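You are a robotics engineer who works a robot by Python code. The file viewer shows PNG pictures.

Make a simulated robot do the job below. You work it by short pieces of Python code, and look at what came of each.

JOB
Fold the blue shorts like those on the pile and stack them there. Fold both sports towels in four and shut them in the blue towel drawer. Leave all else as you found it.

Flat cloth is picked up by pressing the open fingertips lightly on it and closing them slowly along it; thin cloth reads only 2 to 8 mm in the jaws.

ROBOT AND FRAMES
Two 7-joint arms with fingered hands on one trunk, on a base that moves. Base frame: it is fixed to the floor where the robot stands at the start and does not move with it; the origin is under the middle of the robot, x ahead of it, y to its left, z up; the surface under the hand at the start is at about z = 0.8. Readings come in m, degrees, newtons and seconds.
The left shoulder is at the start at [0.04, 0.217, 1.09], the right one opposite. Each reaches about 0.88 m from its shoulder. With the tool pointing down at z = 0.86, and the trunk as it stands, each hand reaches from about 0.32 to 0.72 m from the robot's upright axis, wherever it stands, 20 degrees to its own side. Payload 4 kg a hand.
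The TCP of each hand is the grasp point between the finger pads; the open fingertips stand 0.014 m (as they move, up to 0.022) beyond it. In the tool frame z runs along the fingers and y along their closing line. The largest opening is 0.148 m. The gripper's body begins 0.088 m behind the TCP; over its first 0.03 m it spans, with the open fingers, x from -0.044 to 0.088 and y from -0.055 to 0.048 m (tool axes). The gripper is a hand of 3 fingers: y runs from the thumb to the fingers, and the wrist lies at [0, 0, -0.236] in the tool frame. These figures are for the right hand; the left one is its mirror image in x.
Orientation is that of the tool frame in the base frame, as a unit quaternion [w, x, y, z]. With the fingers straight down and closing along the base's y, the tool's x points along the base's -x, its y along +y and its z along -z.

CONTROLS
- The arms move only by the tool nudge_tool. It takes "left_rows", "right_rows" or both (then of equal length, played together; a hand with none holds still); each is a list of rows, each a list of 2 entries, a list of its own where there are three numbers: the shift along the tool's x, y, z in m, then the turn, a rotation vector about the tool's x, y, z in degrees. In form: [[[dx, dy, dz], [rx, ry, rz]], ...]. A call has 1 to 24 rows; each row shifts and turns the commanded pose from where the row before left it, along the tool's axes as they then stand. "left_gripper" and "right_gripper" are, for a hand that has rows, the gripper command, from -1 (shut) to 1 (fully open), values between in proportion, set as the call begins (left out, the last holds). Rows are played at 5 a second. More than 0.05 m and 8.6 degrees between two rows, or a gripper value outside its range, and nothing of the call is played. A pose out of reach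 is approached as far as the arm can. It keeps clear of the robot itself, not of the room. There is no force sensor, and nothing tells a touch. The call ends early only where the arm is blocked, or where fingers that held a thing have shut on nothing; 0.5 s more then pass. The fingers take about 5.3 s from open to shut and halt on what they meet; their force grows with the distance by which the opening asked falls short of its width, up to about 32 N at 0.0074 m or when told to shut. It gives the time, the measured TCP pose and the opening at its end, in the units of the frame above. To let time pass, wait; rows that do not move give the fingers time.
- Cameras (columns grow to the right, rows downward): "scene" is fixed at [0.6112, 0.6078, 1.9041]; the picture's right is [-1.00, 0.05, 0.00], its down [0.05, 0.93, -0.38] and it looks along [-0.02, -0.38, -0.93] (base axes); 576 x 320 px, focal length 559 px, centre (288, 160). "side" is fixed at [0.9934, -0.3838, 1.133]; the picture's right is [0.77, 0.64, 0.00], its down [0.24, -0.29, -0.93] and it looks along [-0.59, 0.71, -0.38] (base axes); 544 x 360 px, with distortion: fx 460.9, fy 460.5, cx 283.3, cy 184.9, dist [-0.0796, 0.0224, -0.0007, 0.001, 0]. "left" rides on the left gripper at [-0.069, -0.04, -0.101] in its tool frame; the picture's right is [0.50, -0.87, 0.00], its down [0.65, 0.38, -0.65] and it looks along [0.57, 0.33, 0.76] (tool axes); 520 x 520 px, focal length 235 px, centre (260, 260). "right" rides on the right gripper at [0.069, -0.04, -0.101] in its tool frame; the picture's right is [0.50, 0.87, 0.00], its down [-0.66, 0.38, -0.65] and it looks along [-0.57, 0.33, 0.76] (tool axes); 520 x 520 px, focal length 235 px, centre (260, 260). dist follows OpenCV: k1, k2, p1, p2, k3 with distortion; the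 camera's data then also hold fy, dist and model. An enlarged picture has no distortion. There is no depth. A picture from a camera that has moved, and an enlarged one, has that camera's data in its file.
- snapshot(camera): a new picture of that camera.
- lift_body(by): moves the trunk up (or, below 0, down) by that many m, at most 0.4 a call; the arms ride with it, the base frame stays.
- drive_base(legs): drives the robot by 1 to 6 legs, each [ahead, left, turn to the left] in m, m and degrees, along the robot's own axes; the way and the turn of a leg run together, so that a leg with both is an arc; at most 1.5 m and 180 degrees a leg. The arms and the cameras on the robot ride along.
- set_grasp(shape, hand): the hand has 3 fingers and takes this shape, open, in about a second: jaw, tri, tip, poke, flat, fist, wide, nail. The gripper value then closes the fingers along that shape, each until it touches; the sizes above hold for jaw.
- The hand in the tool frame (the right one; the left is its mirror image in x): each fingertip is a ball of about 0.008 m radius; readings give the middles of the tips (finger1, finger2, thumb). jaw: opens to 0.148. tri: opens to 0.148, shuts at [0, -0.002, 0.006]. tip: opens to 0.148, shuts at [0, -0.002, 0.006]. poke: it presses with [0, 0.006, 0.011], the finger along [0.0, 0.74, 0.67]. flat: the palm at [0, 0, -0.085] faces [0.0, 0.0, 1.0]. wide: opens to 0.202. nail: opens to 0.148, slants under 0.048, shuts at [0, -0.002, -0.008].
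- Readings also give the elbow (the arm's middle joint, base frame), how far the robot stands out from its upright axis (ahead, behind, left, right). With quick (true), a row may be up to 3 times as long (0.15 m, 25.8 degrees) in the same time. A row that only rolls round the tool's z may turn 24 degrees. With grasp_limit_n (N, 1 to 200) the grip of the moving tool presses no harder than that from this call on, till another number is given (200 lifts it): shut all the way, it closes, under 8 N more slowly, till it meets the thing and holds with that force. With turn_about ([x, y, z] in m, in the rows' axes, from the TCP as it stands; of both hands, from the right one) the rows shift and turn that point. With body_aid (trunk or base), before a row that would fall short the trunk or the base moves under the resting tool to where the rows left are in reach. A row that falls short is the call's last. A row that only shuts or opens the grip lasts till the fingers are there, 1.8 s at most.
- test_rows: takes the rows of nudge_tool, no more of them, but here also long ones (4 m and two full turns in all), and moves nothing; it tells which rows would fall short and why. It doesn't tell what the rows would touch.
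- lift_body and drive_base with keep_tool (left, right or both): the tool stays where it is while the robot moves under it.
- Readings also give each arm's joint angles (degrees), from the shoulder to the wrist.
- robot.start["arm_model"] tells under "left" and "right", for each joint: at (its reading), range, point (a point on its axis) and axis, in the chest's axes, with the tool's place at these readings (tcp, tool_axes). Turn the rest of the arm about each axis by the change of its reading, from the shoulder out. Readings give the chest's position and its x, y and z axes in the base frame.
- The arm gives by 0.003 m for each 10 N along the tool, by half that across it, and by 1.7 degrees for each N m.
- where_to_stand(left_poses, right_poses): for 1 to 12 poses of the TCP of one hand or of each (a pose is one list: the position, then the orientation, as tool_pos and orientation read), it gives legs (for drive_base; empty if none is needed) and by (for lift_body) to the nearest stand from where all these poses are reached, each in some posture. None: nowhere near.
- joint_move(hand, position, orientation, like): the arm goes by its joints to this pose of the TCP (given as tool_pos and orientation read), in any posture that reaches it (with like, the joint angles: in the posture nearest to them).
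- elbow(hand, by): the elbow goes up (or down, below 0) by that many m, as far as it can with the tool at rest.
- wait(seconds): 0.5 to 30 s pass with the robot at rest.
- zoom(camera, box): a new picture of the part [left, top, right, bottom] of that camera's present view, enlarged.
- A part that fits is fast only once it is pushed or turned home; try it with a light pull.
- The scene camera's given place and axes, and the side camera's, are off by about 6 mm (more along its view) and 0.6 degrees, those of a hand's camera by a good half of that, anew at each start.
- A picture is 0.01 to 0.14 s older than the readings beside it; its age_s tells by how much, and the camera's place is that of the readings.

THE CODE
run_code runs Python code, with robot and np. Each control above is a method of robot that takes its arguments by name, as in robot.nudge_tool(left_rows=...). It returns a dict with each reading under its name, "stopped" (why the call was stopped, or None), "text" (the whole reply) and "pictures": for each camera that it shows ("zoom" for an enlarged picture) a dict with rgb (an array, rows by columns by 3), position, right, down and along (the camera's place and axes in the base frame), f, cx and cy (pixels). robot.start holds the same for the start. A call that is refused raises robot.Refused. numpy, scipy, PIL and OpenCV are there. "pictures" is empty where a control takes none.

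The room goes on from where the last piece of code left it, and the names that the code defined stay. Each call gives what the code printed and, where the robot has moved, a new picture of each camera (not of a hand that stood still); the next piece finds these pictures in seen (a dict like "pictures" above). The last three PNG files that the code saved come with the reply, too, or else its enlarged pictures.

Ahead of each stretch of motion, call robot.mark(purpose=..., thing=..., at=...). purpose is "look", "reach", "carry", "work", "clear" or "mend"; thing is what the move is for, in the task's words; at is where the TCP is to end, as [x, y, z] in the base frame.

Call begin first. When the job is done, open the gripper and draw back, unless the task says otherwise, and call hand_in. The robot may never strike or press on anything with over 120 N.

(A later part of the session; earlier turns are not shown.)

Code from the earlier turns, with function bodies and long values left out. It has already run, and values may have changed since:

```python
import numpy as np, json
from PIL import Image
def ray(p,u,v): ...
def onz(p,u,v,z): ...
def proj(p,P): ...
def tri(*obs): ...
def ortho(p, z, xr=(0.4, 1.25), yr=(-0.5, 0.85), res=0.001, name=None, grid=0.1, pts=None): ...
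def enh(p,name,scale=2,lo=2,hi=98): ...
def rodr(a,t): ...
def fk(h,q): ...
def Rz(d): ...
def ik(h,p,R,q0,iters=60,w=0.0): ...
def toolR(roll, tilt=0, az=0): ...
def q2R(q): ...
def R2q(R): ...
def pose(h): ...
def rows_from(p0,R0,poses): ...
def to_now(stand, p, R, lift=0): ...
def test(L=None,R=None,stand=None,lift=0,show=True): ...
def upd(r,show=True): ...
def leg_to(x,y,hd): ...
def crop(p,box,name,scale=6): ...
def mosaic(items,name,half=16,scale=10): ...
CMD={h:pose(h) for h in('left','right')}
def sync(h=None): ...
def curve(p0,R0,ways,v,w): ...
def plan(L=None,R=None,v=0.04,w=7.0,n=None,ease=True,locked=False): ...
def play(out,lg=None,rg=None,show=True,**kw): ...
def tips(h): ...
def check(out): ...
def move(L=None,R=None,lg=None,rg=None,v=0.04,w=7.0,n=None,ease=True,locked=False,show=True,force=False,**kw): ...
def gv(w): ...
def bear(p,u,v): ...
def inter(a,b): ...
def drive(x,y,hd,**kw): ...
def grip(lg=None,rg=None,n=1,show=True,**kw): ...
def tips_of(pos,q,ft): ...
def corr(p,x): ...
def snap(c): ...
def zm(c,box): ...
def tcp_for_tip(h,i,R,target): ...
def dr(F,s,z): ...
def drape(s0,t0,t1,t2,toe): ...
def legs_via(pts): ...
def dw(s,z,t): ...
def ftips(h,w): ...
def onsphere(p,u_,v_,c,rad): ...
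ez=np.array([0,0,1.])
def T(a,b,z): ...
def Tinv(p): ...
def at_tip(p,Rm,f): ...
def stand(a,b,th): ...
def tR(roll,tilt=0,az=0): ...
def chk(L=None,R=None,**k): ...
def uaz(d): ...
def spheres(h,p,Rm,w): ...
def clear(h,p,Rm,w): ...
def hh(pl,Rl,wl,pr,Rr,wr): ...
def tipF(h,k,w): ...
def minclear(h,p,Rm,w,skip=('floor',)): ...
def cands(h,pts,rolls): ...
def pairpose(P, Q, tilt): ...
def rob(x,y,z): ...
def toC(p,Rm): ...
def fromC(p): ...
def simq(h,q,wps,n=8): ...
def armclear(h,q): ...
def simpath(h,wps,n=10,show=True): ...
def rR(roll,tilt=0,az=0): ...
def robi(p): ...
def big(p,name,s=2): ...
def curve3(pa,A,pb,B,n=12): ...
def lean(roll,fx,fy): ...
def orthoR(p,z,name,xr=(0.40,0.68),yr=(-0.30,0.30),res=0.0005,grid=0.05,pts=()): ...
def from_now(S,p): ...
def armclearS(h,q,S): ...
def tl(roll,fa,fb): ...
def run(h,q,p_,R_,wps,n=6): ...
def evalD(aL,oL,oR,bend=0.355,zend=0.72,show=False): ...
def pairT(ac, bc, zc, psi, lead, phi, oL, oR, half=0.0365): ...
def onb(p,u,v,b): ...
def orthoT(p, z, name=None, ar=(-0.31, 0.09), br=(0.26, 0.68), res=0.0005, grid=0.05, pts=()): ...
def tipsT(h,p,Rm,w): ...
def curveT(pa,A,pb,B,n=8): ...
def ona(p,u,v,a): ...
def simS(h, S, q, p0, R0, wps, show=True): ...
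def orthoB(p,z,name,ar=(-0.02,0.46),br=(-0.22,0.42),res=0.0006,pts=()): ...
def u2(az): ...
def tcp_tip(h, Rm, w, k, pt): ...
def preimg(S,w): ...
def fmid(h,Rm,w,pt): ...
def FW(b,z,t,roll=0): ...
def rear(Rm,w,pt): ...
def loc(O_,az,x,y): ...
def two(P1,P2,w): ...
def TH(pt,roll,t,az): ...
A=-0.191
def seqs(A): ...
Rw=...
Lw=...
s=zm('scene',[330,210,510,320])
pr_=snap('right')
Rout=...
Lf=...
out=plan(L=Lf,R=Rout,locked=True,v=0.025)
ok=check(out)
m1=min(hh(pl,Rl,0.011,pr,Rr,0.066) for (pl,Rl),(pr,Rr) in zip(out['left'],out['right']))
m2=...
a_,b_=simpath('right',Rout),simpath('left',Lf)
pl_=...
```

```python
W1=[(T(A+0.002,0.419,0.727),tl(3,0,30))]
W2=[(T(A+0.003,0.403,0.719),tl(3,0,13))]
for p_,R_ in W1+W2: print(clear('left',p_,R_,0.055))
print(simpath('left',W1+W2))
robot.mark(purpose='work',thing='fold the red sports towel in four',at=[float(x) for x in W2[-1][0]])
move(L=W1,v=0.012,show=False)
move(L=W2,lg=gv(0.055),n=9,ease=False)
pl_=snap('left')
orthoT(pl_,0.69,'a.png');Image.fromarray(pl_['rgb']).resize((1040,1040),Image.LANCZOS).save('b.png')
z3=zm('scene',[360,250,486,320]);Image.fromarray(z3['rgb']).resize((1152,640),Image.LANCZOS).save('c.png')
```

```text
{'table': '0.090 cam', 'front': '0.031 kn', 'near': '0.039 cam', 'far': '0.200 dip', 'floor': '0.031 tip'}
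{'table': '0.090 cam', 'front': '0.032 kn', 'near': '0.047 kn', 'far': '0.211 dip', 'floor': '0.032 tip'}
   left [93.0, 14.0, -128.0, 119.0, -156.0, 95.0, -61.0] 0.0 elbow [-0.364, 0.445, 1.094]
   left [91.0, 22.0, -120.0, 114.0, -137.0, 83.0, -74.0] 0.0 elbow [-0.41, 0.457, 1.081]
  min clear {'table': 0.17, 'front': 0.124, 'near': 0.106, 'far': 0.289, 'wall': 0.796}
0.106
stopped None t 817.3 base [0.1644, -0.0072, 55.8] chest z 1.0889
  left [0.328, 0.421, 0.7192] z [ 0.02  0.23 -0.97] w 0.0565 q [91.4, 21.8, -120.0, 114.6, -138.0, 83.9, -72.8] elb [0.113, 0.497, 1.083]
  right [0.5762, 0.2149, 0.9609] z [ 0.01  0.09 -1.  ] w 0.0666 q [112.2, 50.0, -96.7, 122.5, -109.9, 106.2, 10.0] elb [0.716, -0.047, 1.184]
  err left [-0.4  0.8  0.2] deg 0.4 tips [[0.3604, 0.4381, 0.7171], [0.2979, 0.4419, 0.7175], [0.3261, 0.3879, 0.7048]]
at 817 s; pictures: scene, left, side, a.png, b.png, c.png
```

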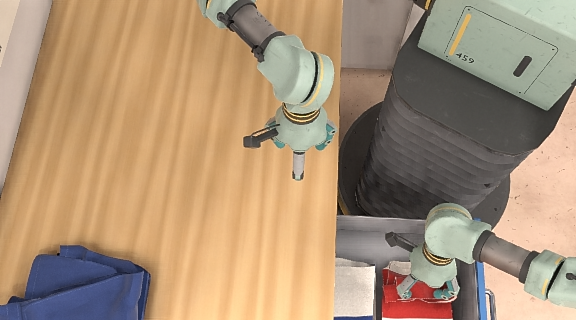

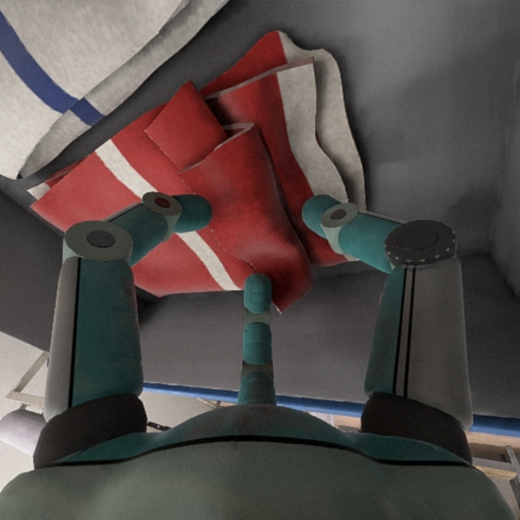

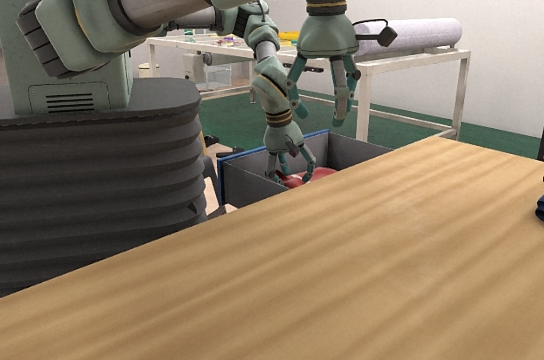

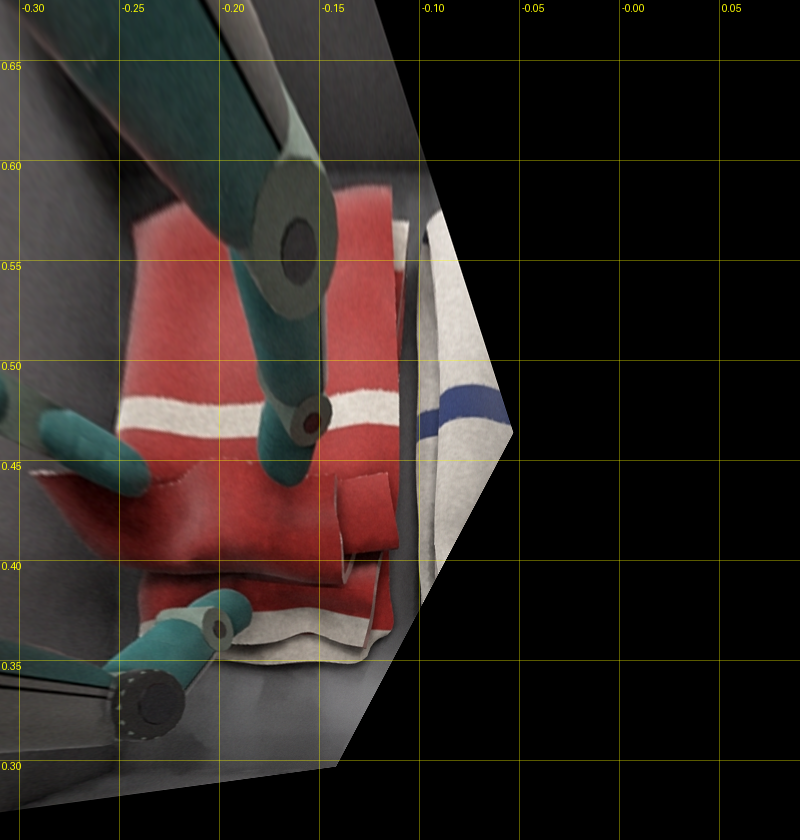

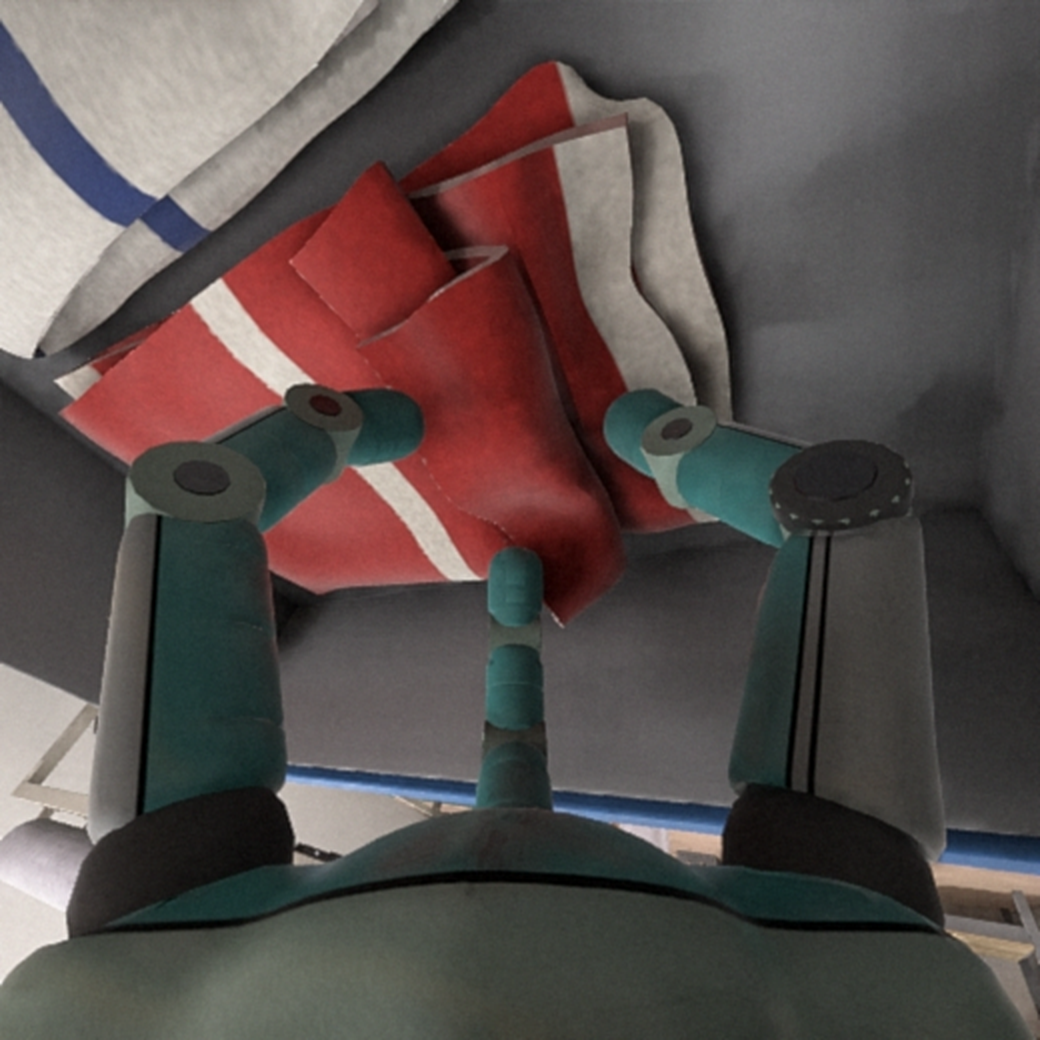

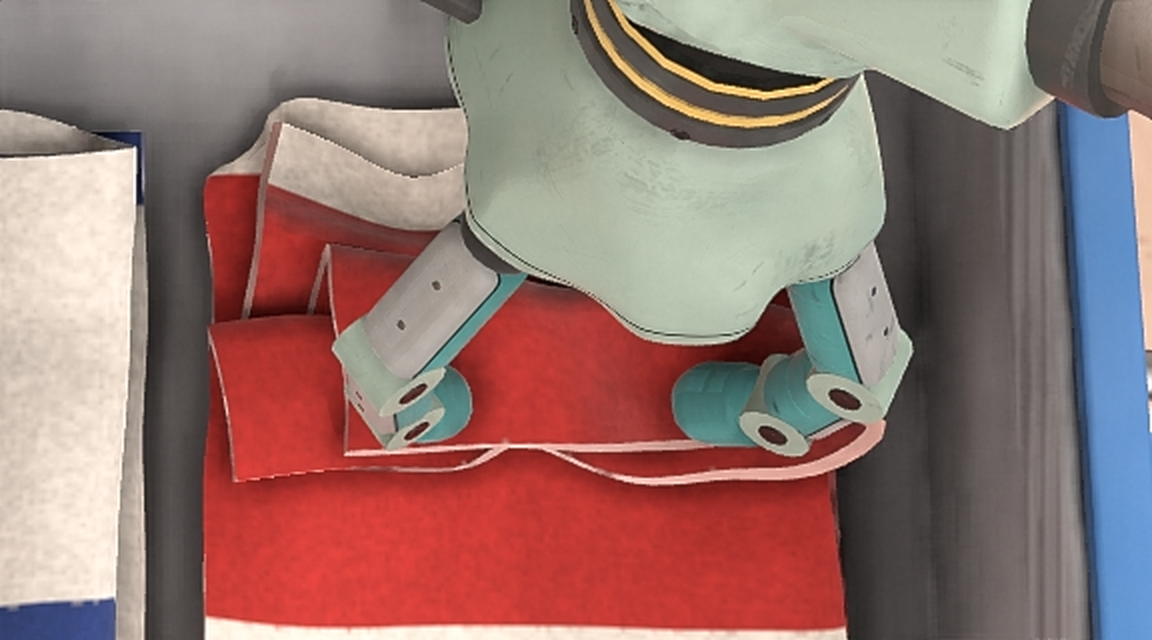

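```python
w=0.07;As=-0.184
app=[FW(0.432,0.74,6,2),FW(0.466,0.738,-14,1),FW(0.474,0.718,-25),FW(0.468,0.7035,-27)]
sw=[FW(0.445,0.7025,-28),FW(0.422,0.707,-28),FW(0.40,0.714,-28),FW(0.382,0.716,-27)]
print([minclear('left',*x,w) for x in app+sw],simpath('left',app+sw))
robot.mark(purpose='work',thing='smooth out the end of the red sports towel',at=[float(x) for x in sw[-1][0]])
move(L=app,lg=gv(w),v=0.018,show=False)
pl_=snap('left');Image.fromarray(pl_['rgb']).resize((1040,1040),Image.LANCZOS).save('a.png')
move(L=sw[:3],v=0.009)
pl_=snap('left');Image.fromarray(pl_['rgb']).resize((1040,1040),Image.LANCZOS).save('b.png')
z3=zm('scene',[360,240,486,310]);Image.fromarray(z3['rgb']).resize((1152,640),Image.LANCZOS).save('c.png')
```

```text
left [93.0, 25.0, -116.0, 109.0, -125.0, 81.0, -85.0] 0.0003 elbow [-0.426, 0.46, 1.095]
   left [89.0, 27.0, -111.0, 86.0, -98.0, 83.0, -121.0] 0.0001 elbow [-0.441, 0.461, 1.077]
   left [85.0, 24.0, -110.0, 70.0, -89.0, 91.0, -141.0] 0.0001 elbow [-0.424, 0.457, 1.05]
   left [83.0, 24.0, -110.0, 68.0, -88.0, 91.0, -143.0] 0.0001 elbow [-0.419, 0.455, 1.038]
   left [83.0, 25.0, -109.0, 73.0, -88.0, 89.0, -138.0] 0.0002 elbow [-0.426, 0.456, 1.036]
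   left [83.0, 26.0, -109.0, 79.0, -89.0, 87.0, -132.0] 0.0002 elbow [-0.435, 0.457, 1.038]
   left [83.0, 27.0, -108.0, 85.0, -90.0, 85.0, -126.0] 0.0002 elbow [-0.441, 0.458, 1.041]
   left [83.0, 27.0, -108.0, 90.0, -91.0, 83.0, -121.0] 0.0002 elbow [-0.444, 0.459, 1.043]
  min clear {'table': 0.163, 'front': 0.122, 'near': 0.139, 'far': 0.125, 'wall': 0.84}
[0.034, 0.034, 0.034, 0.034, 0.034, 0.034, 0.034, 0.027] 0.122
stopped None t 821.4 base [0.1644, -0.0072, 55.8] chest z 1.089
  left [0.3302, 0.4013, 0.7295] z [-0.05 -0.47 -0.88] w 0.0695 q [83.4, 27.3, -107.6, 86.5, -90.4, 85.4, -125.2] elb [0.079, 0.503, 1.042]
  right [0.5761, 0.2147, 0.9606] z [ 0.01  0.09 -1.  ] w 0.0666 q [112.2, 50.1, -96.8, 122.5, -109.9, 106.1, 10.0] elb [0.716, -0.047, 1.183]
  err left [-0.2  0.6  0.1] deg 0.2 tips [[0.3678, 0.4136, 0.7146], [0.2955, 0.4205, 0.7145], [0.326, 0.3617, 0.7444]]
at 822 s; pictures: scene, left, side, a.png, b.png, c.png
```

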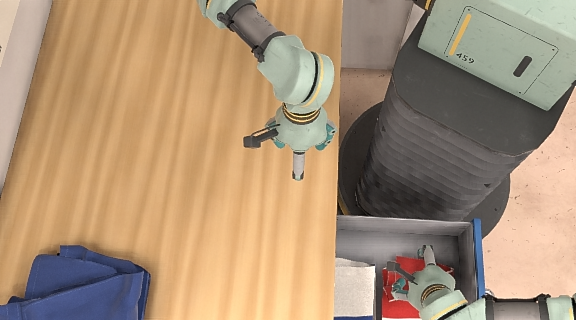

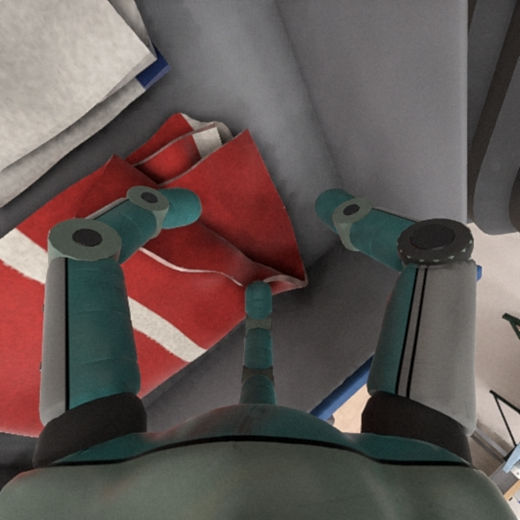

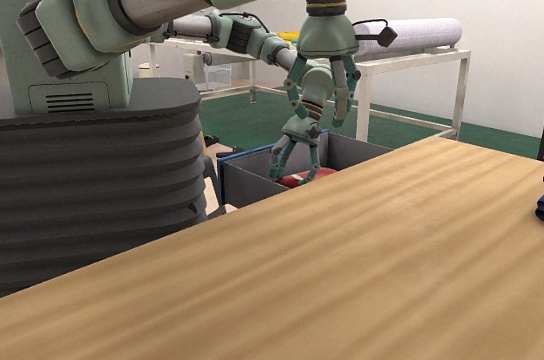

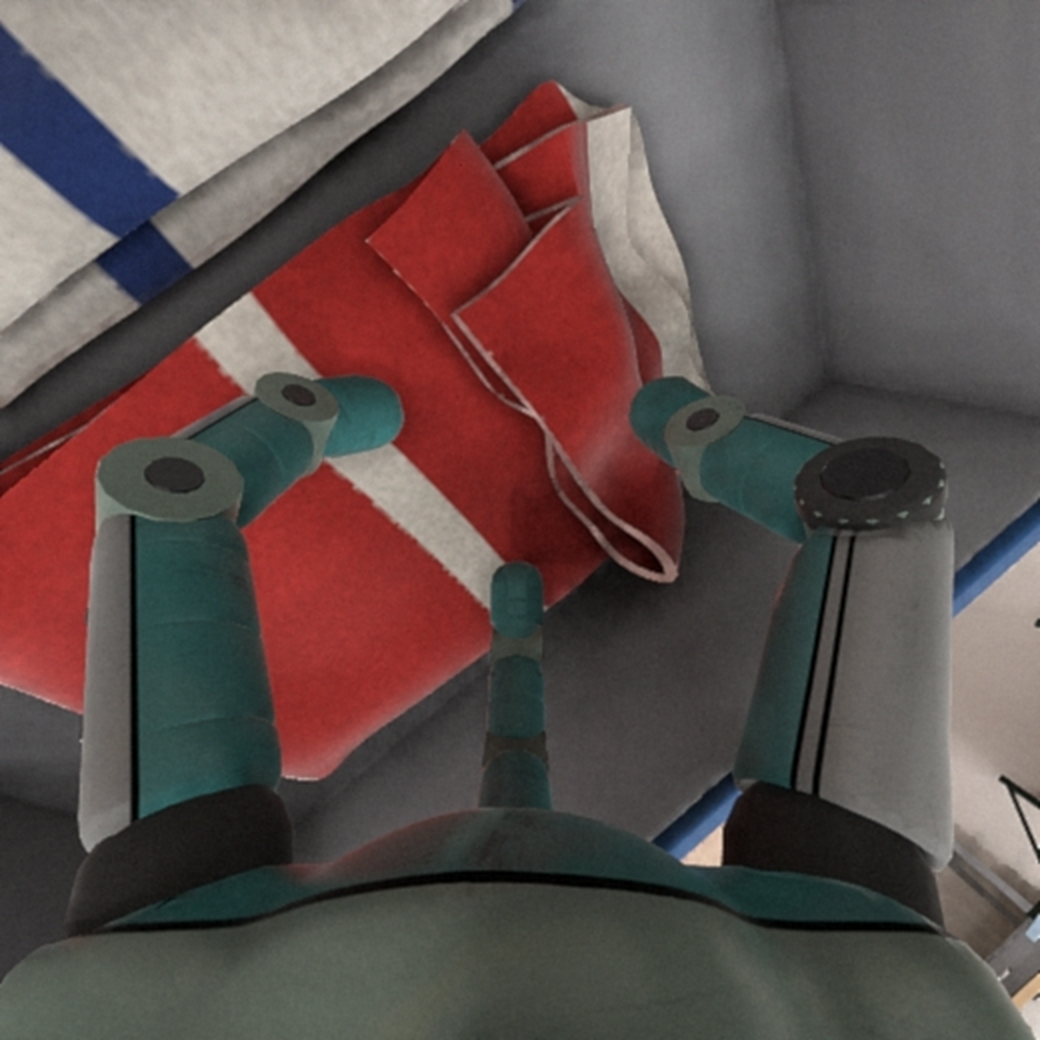

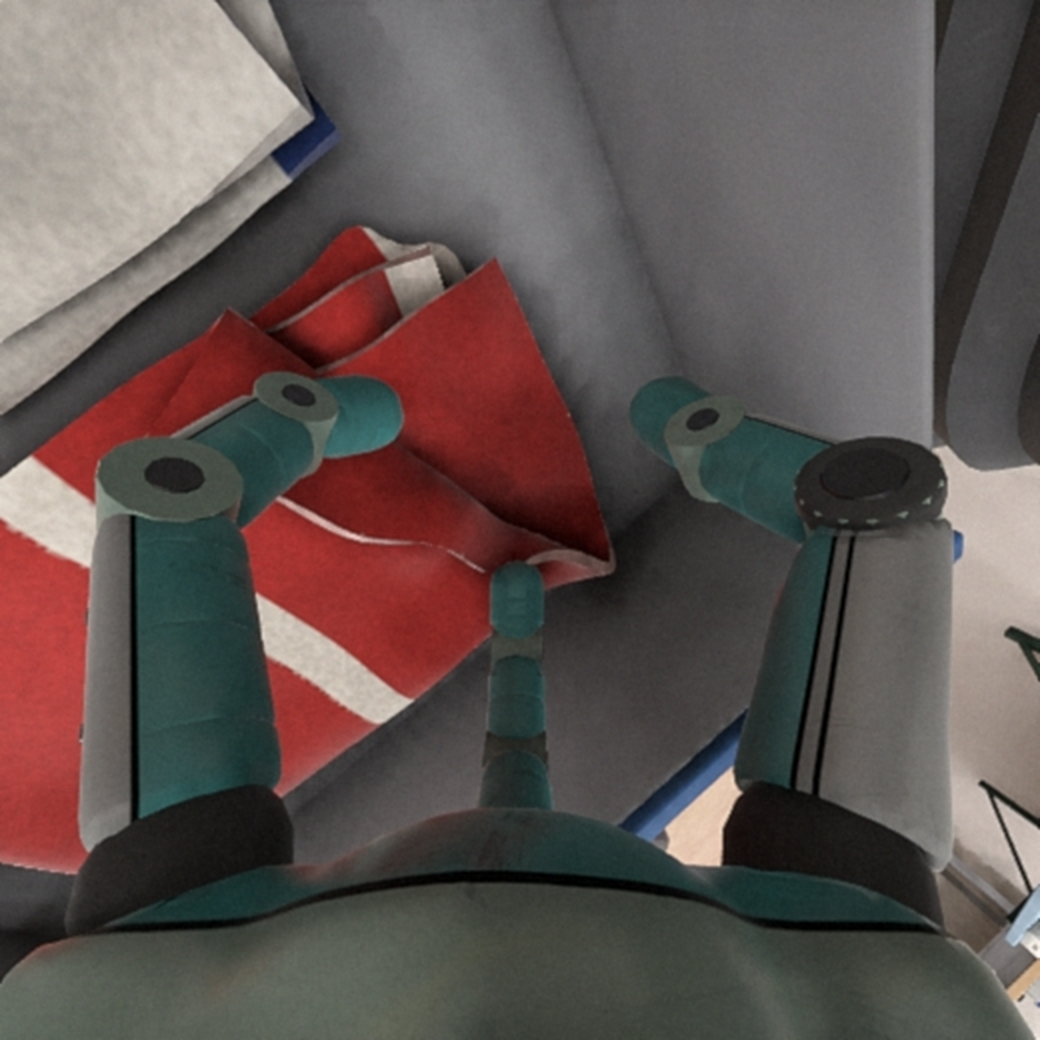

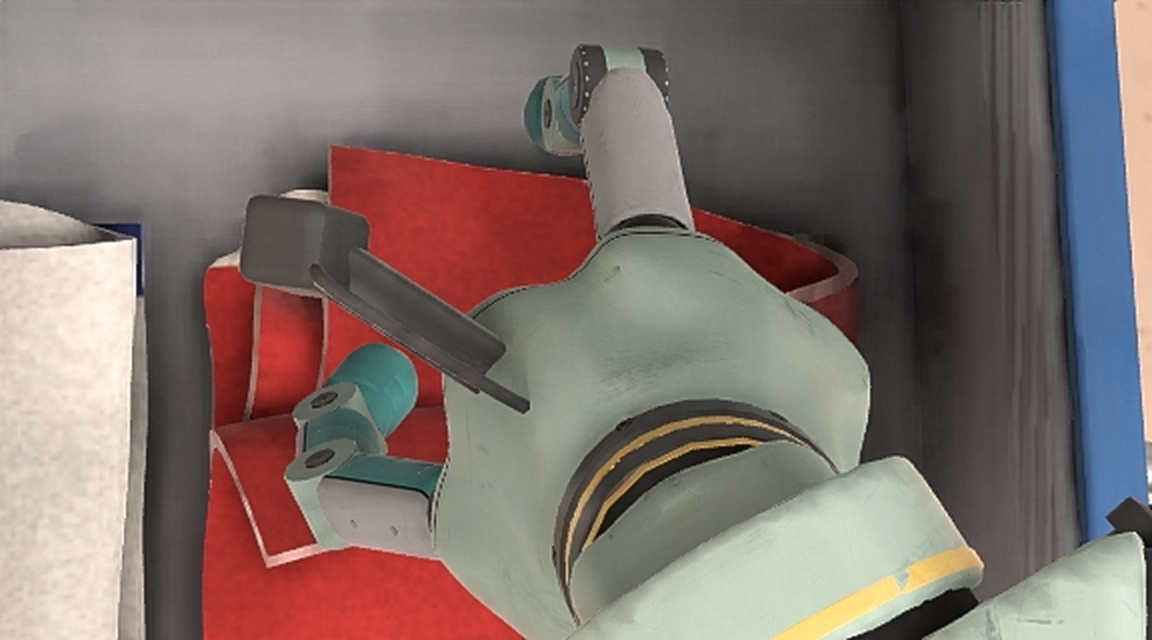

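```python
As=-0.180
ap2=[FW(0.41,0.726,-27),FW(0.445,0.724,-26),FW(0.462,0.712,-26),FW(0.462,0.701,-26)]
robot.mark(purpose='work',thing='smooth out the end of the red sports towel',at=[float(x) for x in FW(0.39,0.706,-28)[0]])
move(L=ap2,v=0.015)
pl_=snap('left');Image.fromarray(pl_['rgb']).resize((1040,1040),Image.LANCZOS).save('b.png')
z3=zm('scene',[360,250,486,320]);Image.fromarray(z3['rgb']).resize((1152,640),Image.LANCZOS).save('c.png')
z4=zm('side',[255,150,355,200]);Image.fromarray(z4['rgb']).resize((1088,720),Image.LANCZOS).save('a.png')
```

```text
stopped None t 824.1 base [0.1644, -0.0072, 55.8] chest z 1.089
  left [0.3405, 0.4621, 0.7157] z [-0.04 -0.44 -0.9 ] w 0.0695 q [83.0, 24.1, -109.0, 71.2, -89.5, 89.5, -138.7] elb [0.098, 0.498, 1.0381]
  right [0.5762, 0.2147, 0.9606] z [ 0.01  0.09 -1.  ] w 0.0666 q [112.2, 50.1, -96.7, 122.6, -109.9, 106.1, 10.0] elb [0.716, -0.047, 1.184]
  err left [-0.2  0.7 -0.1] deg 0.2 tips [[0.3783, 0.4748, 0.7015], [0.3059, 0.4818, 0.7011], [0.3362, 0.4221, 0.7292]]
at 824 s; pictures: scene, left, side, b.png, c.png, a.png
```

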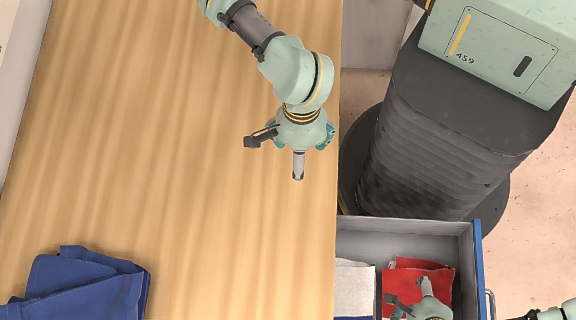

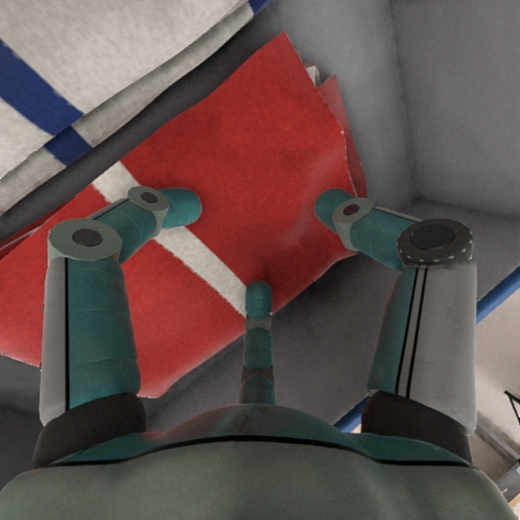

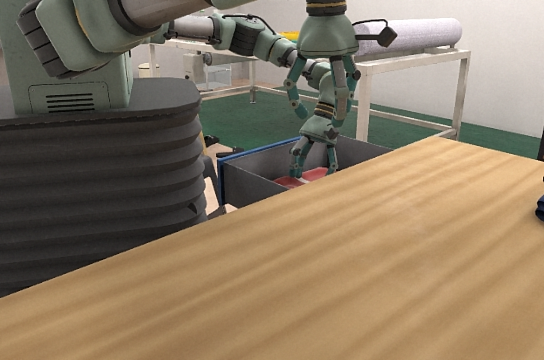

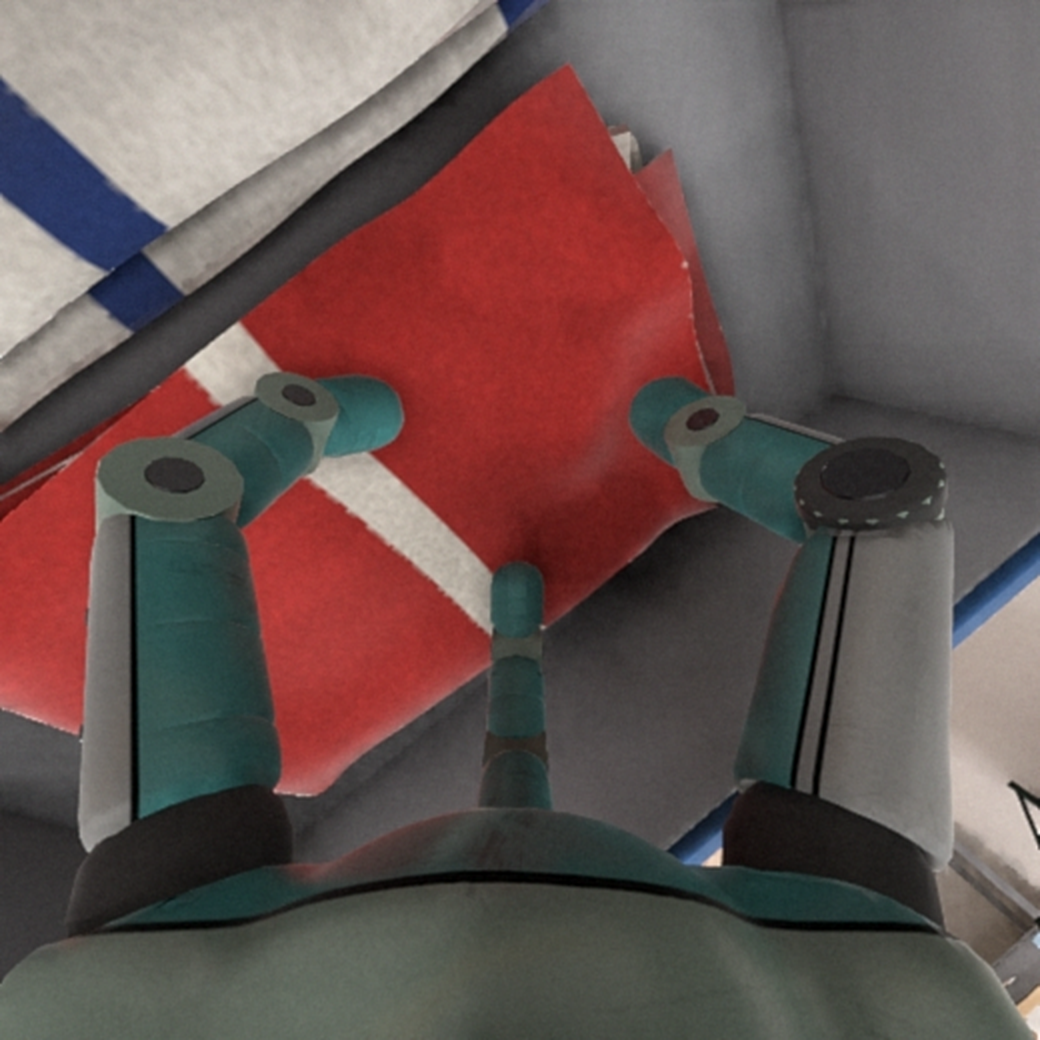

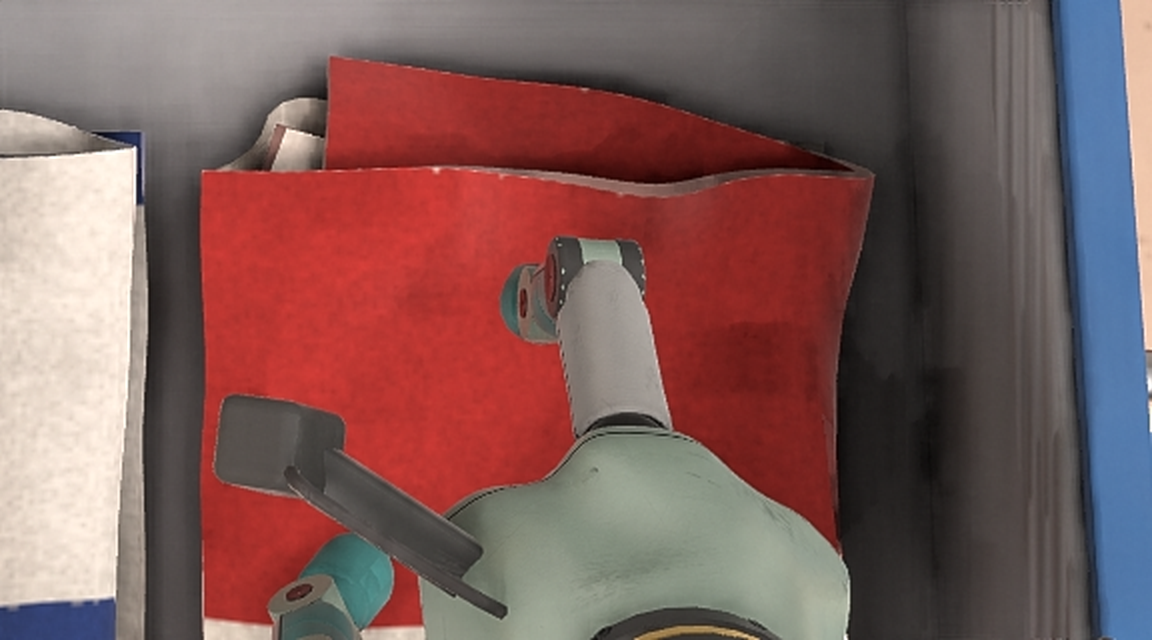

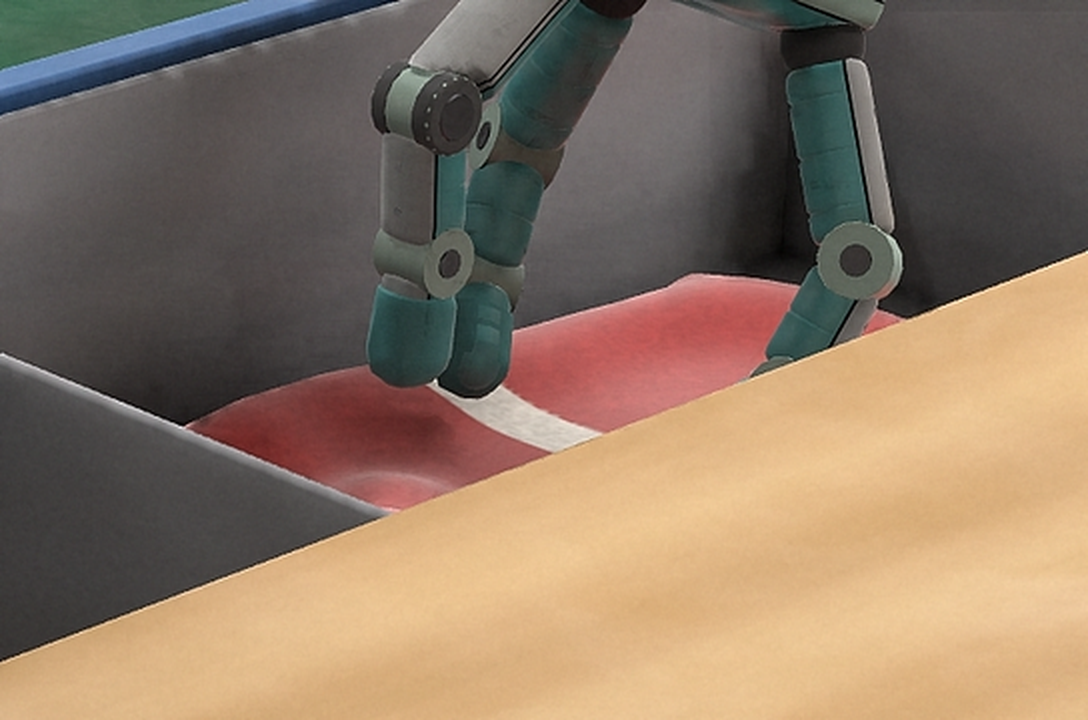

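```python
k=z3['rgb'].shape[1]/1152
Cs={}
for nm,(u,v),(u2_,v2_) in (('T0',(202,172),(570,65)),('T1',(330,57),(672,150)),('B1',(279,125),(628,128))):
    X,e=tri((z3,u*k,v*k),(pl_,u2_/2,v2_/2));Cs[nm]=Tinv(X);print(nm,Tinv(X).round(4),np.round(e,4))
print(np.linalg.norm(Cs['T0']-Cs['T1']))
for nm,(u,v),zz in (('T0',(202,172),0.684),('T1',(330,57),0.676),('B1',(279,125),0.678),('crease',(873,176),0.70)): print(nm,Tinv(onz(z3,u*k,v*k,zz)).round(4))
orthoT(pl_,0.684,'a.png',ar=(-0.29,-0.05),br=(0.30,0.62),res=0.0003,grid=0.02)
pr_=snap('right');z6=zm('right',[0,100,170,270]);Image.fromarray(z6['rgb']).resize((1040,1040),Image.LANCZOS).save('b.png')
```

```text
T0 [-0.1101  0.366   0.6791] [0.0002 0.0002]
T1 [-0.1443  0.3326  0.663 ] [0.0006 0.0006]
B1 [-0.13    0.3522  0.6731] [0.0004 0.0004]
0.050418247074274856
T0 [-0.1096  0.367   0.684 ]
T1 [-0.1415  0.3357  0.676 ]
B1 [-0.1288  0.3533  0.678 ]
crease [-0.2635  0.3619  0.7   ]
at 824 s; pictures: a.png, b.png
```

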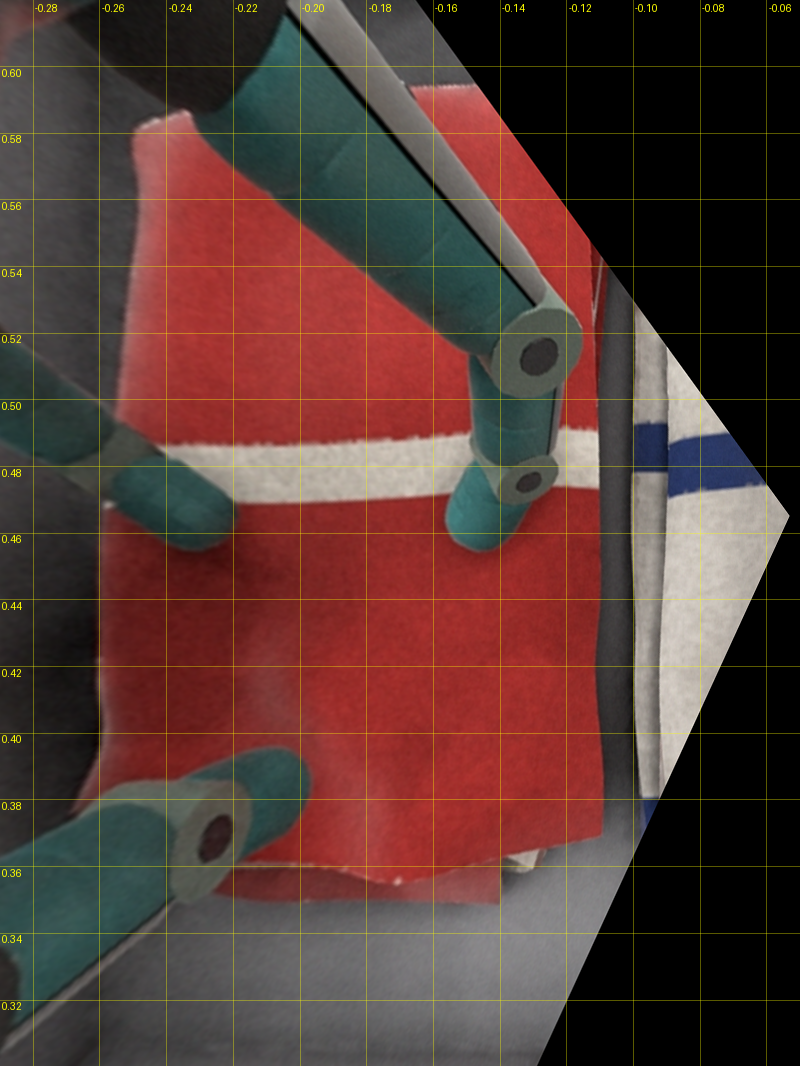

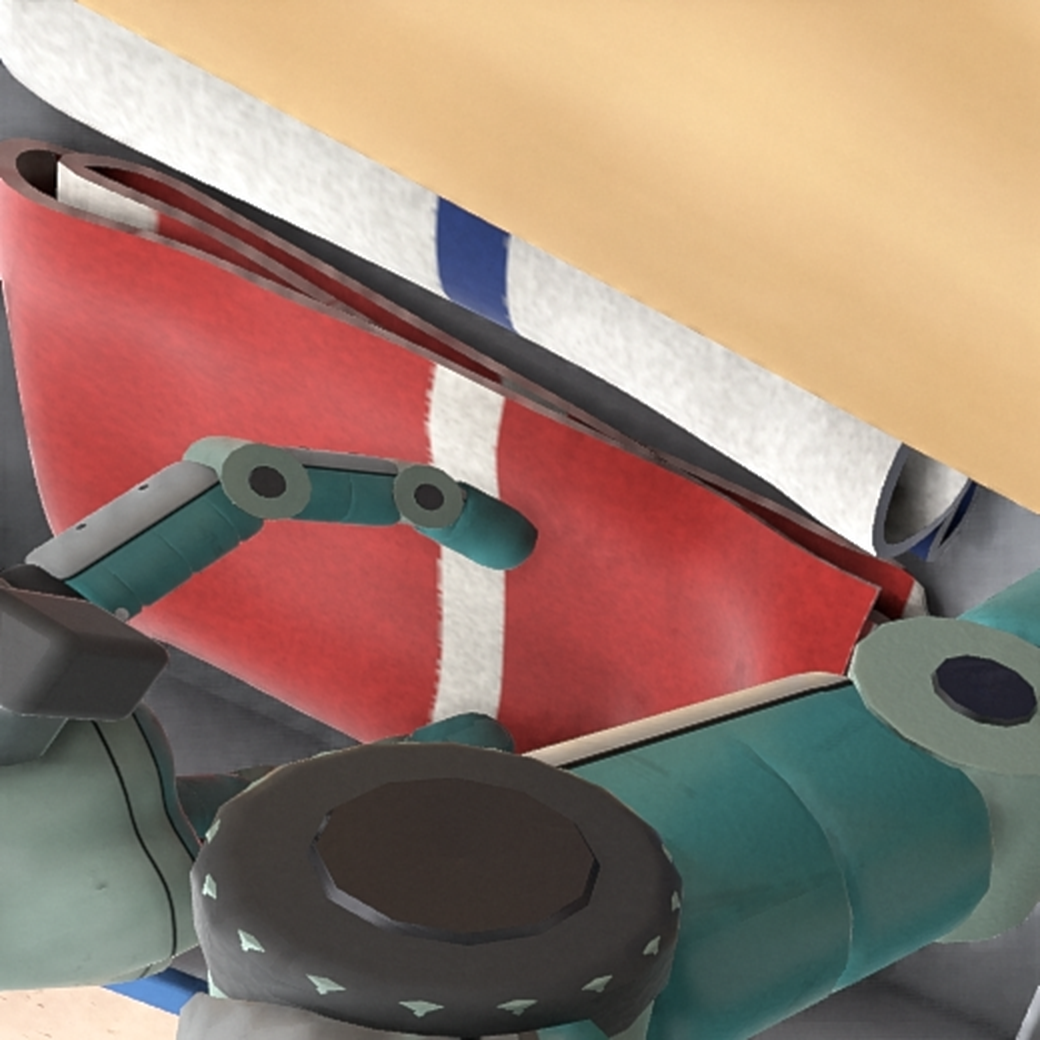

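```python
As=-0.180
robot.mark(purpose='mend',thing='red sports towel',at=[float(x) for x in FW(0.495,0.688,-23)[0]])
move(L=[FW(0.462,0.688,-25)],n=2,ease=False,show=False)
move(L=[FW(0.494,0.688,-23)],v=0.010)
z3=zm('scene',[360,250,486,320]);orthoT(z3,0.675,'a.png',ar=(-0.29,-0.05),br=(0.32,0.50),res=0.00025,grid=0.02)
def PD(P,D,tilt):
    # right hand: fingers on P and D, thumb raised to the left of D->P
    P=T(*P);D=T(*D);s=np.linalg.norm(P-D);w_=2*(s/np.sqrt(3)-0.008)
    x=(D-P)/s                      # tool x
    hz=np.cross(ez,P-D);hz/=np.linalg.norm(hz)   # horizontal, toward thumb
    up=np.cross(P-D,hz);up/=np.linalg.norm(up)
    y=-(hz*np.cos(np.radians(tilt))+up*np.sin(np.radians(tilt)));zz=np.cross(x,y)
    if zz[2]>0: x=-x;zz=-zz
    Rm=np.c_[x,y,zz];r_=w_/2+0.008
    return ((P+D)/2-Rm@np.array([0,r_/2,0.006]),Rm),w_
(p_,Rm),w_=PD((-0.116,0.408,0.681),(-0.168,0.372,0.673),24)
print(w_,np.linalg.det(Rm),tipsT('right',p_,Rm,w_),clear('right',p_,Rm,w_))
Rin=[(T(-0.03,0.29,0.93),tl(195,-3,9)),(T(-0.13,0.375,0.83),tl(210,-8,16)),(p_+0.04*ez,Rm),(p_,Rm)]
print(simpath('right',Rin))
Lout=[(CMD['left'][0]+0.03*ez,tl(0,0,-20)),(T(-0.19,0.51,0.80),tl(25,10,-12)),(T(-0.27,0.56,0.87),tl(70,30,-18)),(T(-0.33,0.55,0.86),tR(100,48,-20))]
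print(simpath('left',Lout),[minclear('left',*x,0.07) for x in Lout],hh(*Lout[-1],0.07,p_,Rm,w_))
```

```text
stopped None t 827.2 base [0.1644, -0.0072, 55.8] chest z 1.089
  left [0.3441, 0.4926, 0.7022] z [-0.04 -0.39 -0.92] w 0.0702 q [82.3, 22.3, -110.0, 64.4, -90.5, 89.3, -142.9] elb [0.109, 0.494, 1.033]
  right [0.5762, 0.2147, 0.9605] z [ 0.01  0.09 -1.  ] w 0.0666 q [112.2, 50.1, -96.7, 122.6, -109.9, 106.1, 10.0] elb [0.716, -0.047, 1.184]
  err left [0.2 0.1 0.3] deg 0.1 tips [[0.3825, 0.5069, 0.688], [0.3082, 0.5152, 0.6897], [0.3397, 0.4519, 0.7135]]
0.057611593289825375 1.0000000000000002 [[-0.173, 0.4299, 0.6993], [-0.116, 0.408, 0.681], [-0.168, 0.372, 0.673]] {'table': '0.080 cam', 'front': '0.091 kn', 'near': '0.029 palm', 'far': '0.200 cam', 'floor': '0.000 tip'}
   right [104.0, 33.0, -93.0, 121.0, -113.0, 97.0, 15.0] 0.0 elbow [0.205, 0.085, 1.167]
   right [91.0, 17.0, -98.0, 111.0, -127.0, 82.0, 15.0] 0.0 elbow [0.141, 0.17, 1.09]
   right [79.0, 13.0, -105.0, 106.0, -146.0, 72.0, 19.0] 0.0 elbow [0.119, 0.179, 1.015]
   right [75.0, 12.0, -107.0, 102.0, -149.0, 69.0, 20.0] 0.0001 elbow [0.112, 0.174, 0.987]
  min clear {'table': 0.094, 'front': 0.149, 'near': 0.079, 'far': 0.308, 'wall': 0.462}
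0.079
   left [86.0, 24.0, -110.0, 70.0, -92.0, 89.0, -139.0] 0.0002 elbow [-0.42, 0.457, 1.055]
   left [92.0, 34.0, -105.0, 82.0, -95.0, 83.0, -107.0] 0.0001 elbow [-0.485, 0.463, 1.093]
   left [91.0, 52.0, -97.0, 78.0, -79.0, 85.0, -88.0] 0.0001 elbow [-0.593, 0.444, 1.091]
   left [82.0, 66.0, -92.0, 85.0, -66.0, 74.0, -69.0] 0.0001 elbow [-0.676, 0.403, 1.065]
  min clear {'table': 0.158, 'front': 0.121, 'near': 0.266, 'far': 0.115, 'wall': 0.803}
0.115 [0.038, 0.032, 0.068, 0.059] (0.191, 'tip', 'kn')
at 827 s; pictures: scene, left, side, a.png
```

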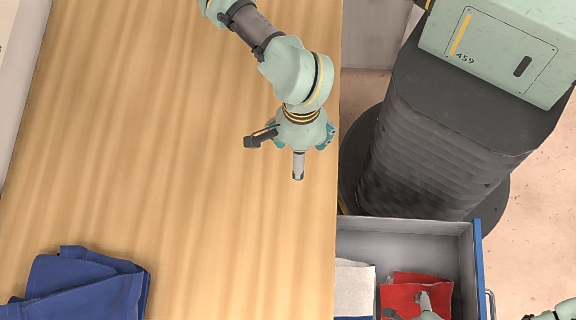

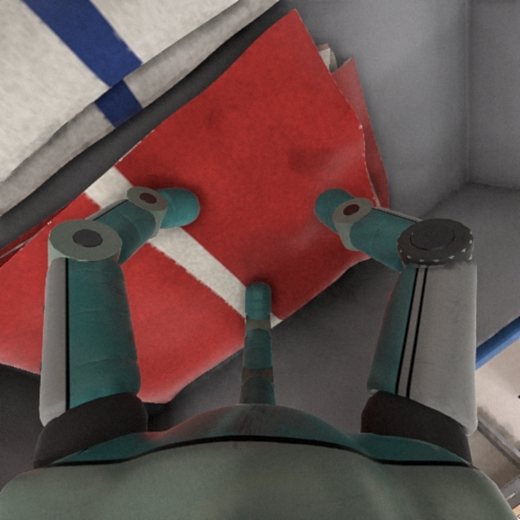

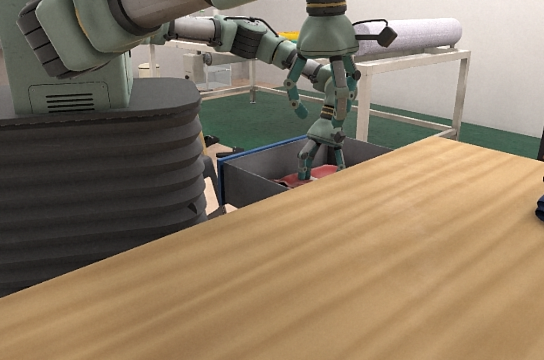

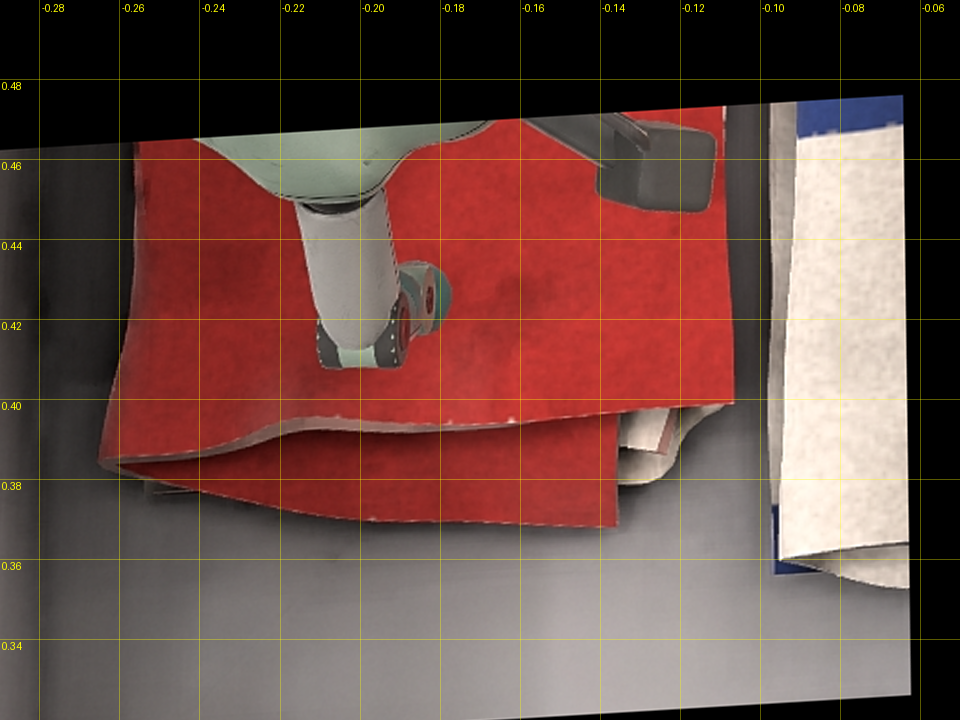

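```python
(p_,Rm),w_=PD((-0.113,0.409,0.681),(-0.164,0.3735,0.673),24);print(w_)
Lout=[(CMD['left'][0]+0.03*ez,tl(0,0,-20)),(T(-0.19,0.51,0.80),tl(25,10,-12)),(T(-0.26,0.55,0.86),tl(65,28,-18)),(T(-0.30,0.54,0.85),tR(100,45,-22))]
Rin=[(T(0.04,0.245,0.955),tl(184,-1,6)),(T(-0.04,0.30,0.925),tl(195,-3,9)),(T(-0.13,0.378,0.83),tl(210,-8,16)),(p_+0.035*ez,Rm)]
out=plan(L=Lout,R=Rin,locked=True,v=0.026)
ok=check(out);m1=min(hh(pl,Rl,0.07,pr,Rr,0.066) for (pl,Rl),(pr,Rr) in zip(out['left'],out['right']))
m2=min(minclear('left',pl,Rl,0.07) for pl,Rl in out['left']),min(minclear('right',pl,Rl,0.066) for pl,Rl in out['right'])
print(len(out['left']),ok,m1,m2)
if ok and m1[0]>0.04 and min(m2)>0.02:
    robot.mark(purpose='reach',thing='inner corner of the red sports towel',at=[float(x) for x in p_])
    play(out,rg=gv(w_))
    pr_=snap('right');pts=[t[:2] for t in tipsT('right',p_,Rm,w_)]
    orthoT(pr_,0.670,'a.png',ar=(-0.24,-0.06),br=(0.33,0.47),res=0.0002,grid=0.02,pts=pts)
    orthoT(pr_,0.682,'b.png',ar=(-0.24,-0.06),br=(0.33,0.47),res=0.0002,grid=0.02,pts=pts)
    Image.fromarray(pr_['rgb']).resize((1040,1040),Image.LANCZOS).save('c.png')
```

```text
0.05634408522240558
18 True (0.11, 'dip', 'dip') (0.03, 0.042)
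stopped None t 832.1 base [0.1644, -0.0072, 55.8] chest z 1.089
  left [0.2301, 0.5688, 0.8501] z [ 0.62 -0.33 -0.71] w 0.0698 q [82.2, 62.9, -91.4, 88.6, -70.9, 72.2, -60.0] elb [-0.142, 0.48, 1.063]
  right [0.3686, 0.4141, 0.7251] z [-0.09  0.41 -0.91] w 0.0551 q [78.8, 13.8, -104.6, 106.8, -147.4, 72.6, 19.2] elb [0.613, 0.161, 1.012]
  err left [-1.   0.8  0.1] deg 0.1 tips [[0.2188, 0.5965, 0.8187], [0.2144, 0.5277, 0.8476], [0.2664, 0.5748, 0.8714]]
  err right [ 0.4 -0.8  0.4] deg 0.3 tips [[0.4035, 0.4179, 0.7167], [0.3495, 0.3878, 0.7078], [0.3507, 0.4448, 0.7345]]
at 832 s; pictures: scene, right, left, side, a.png, b.png, c.png
```

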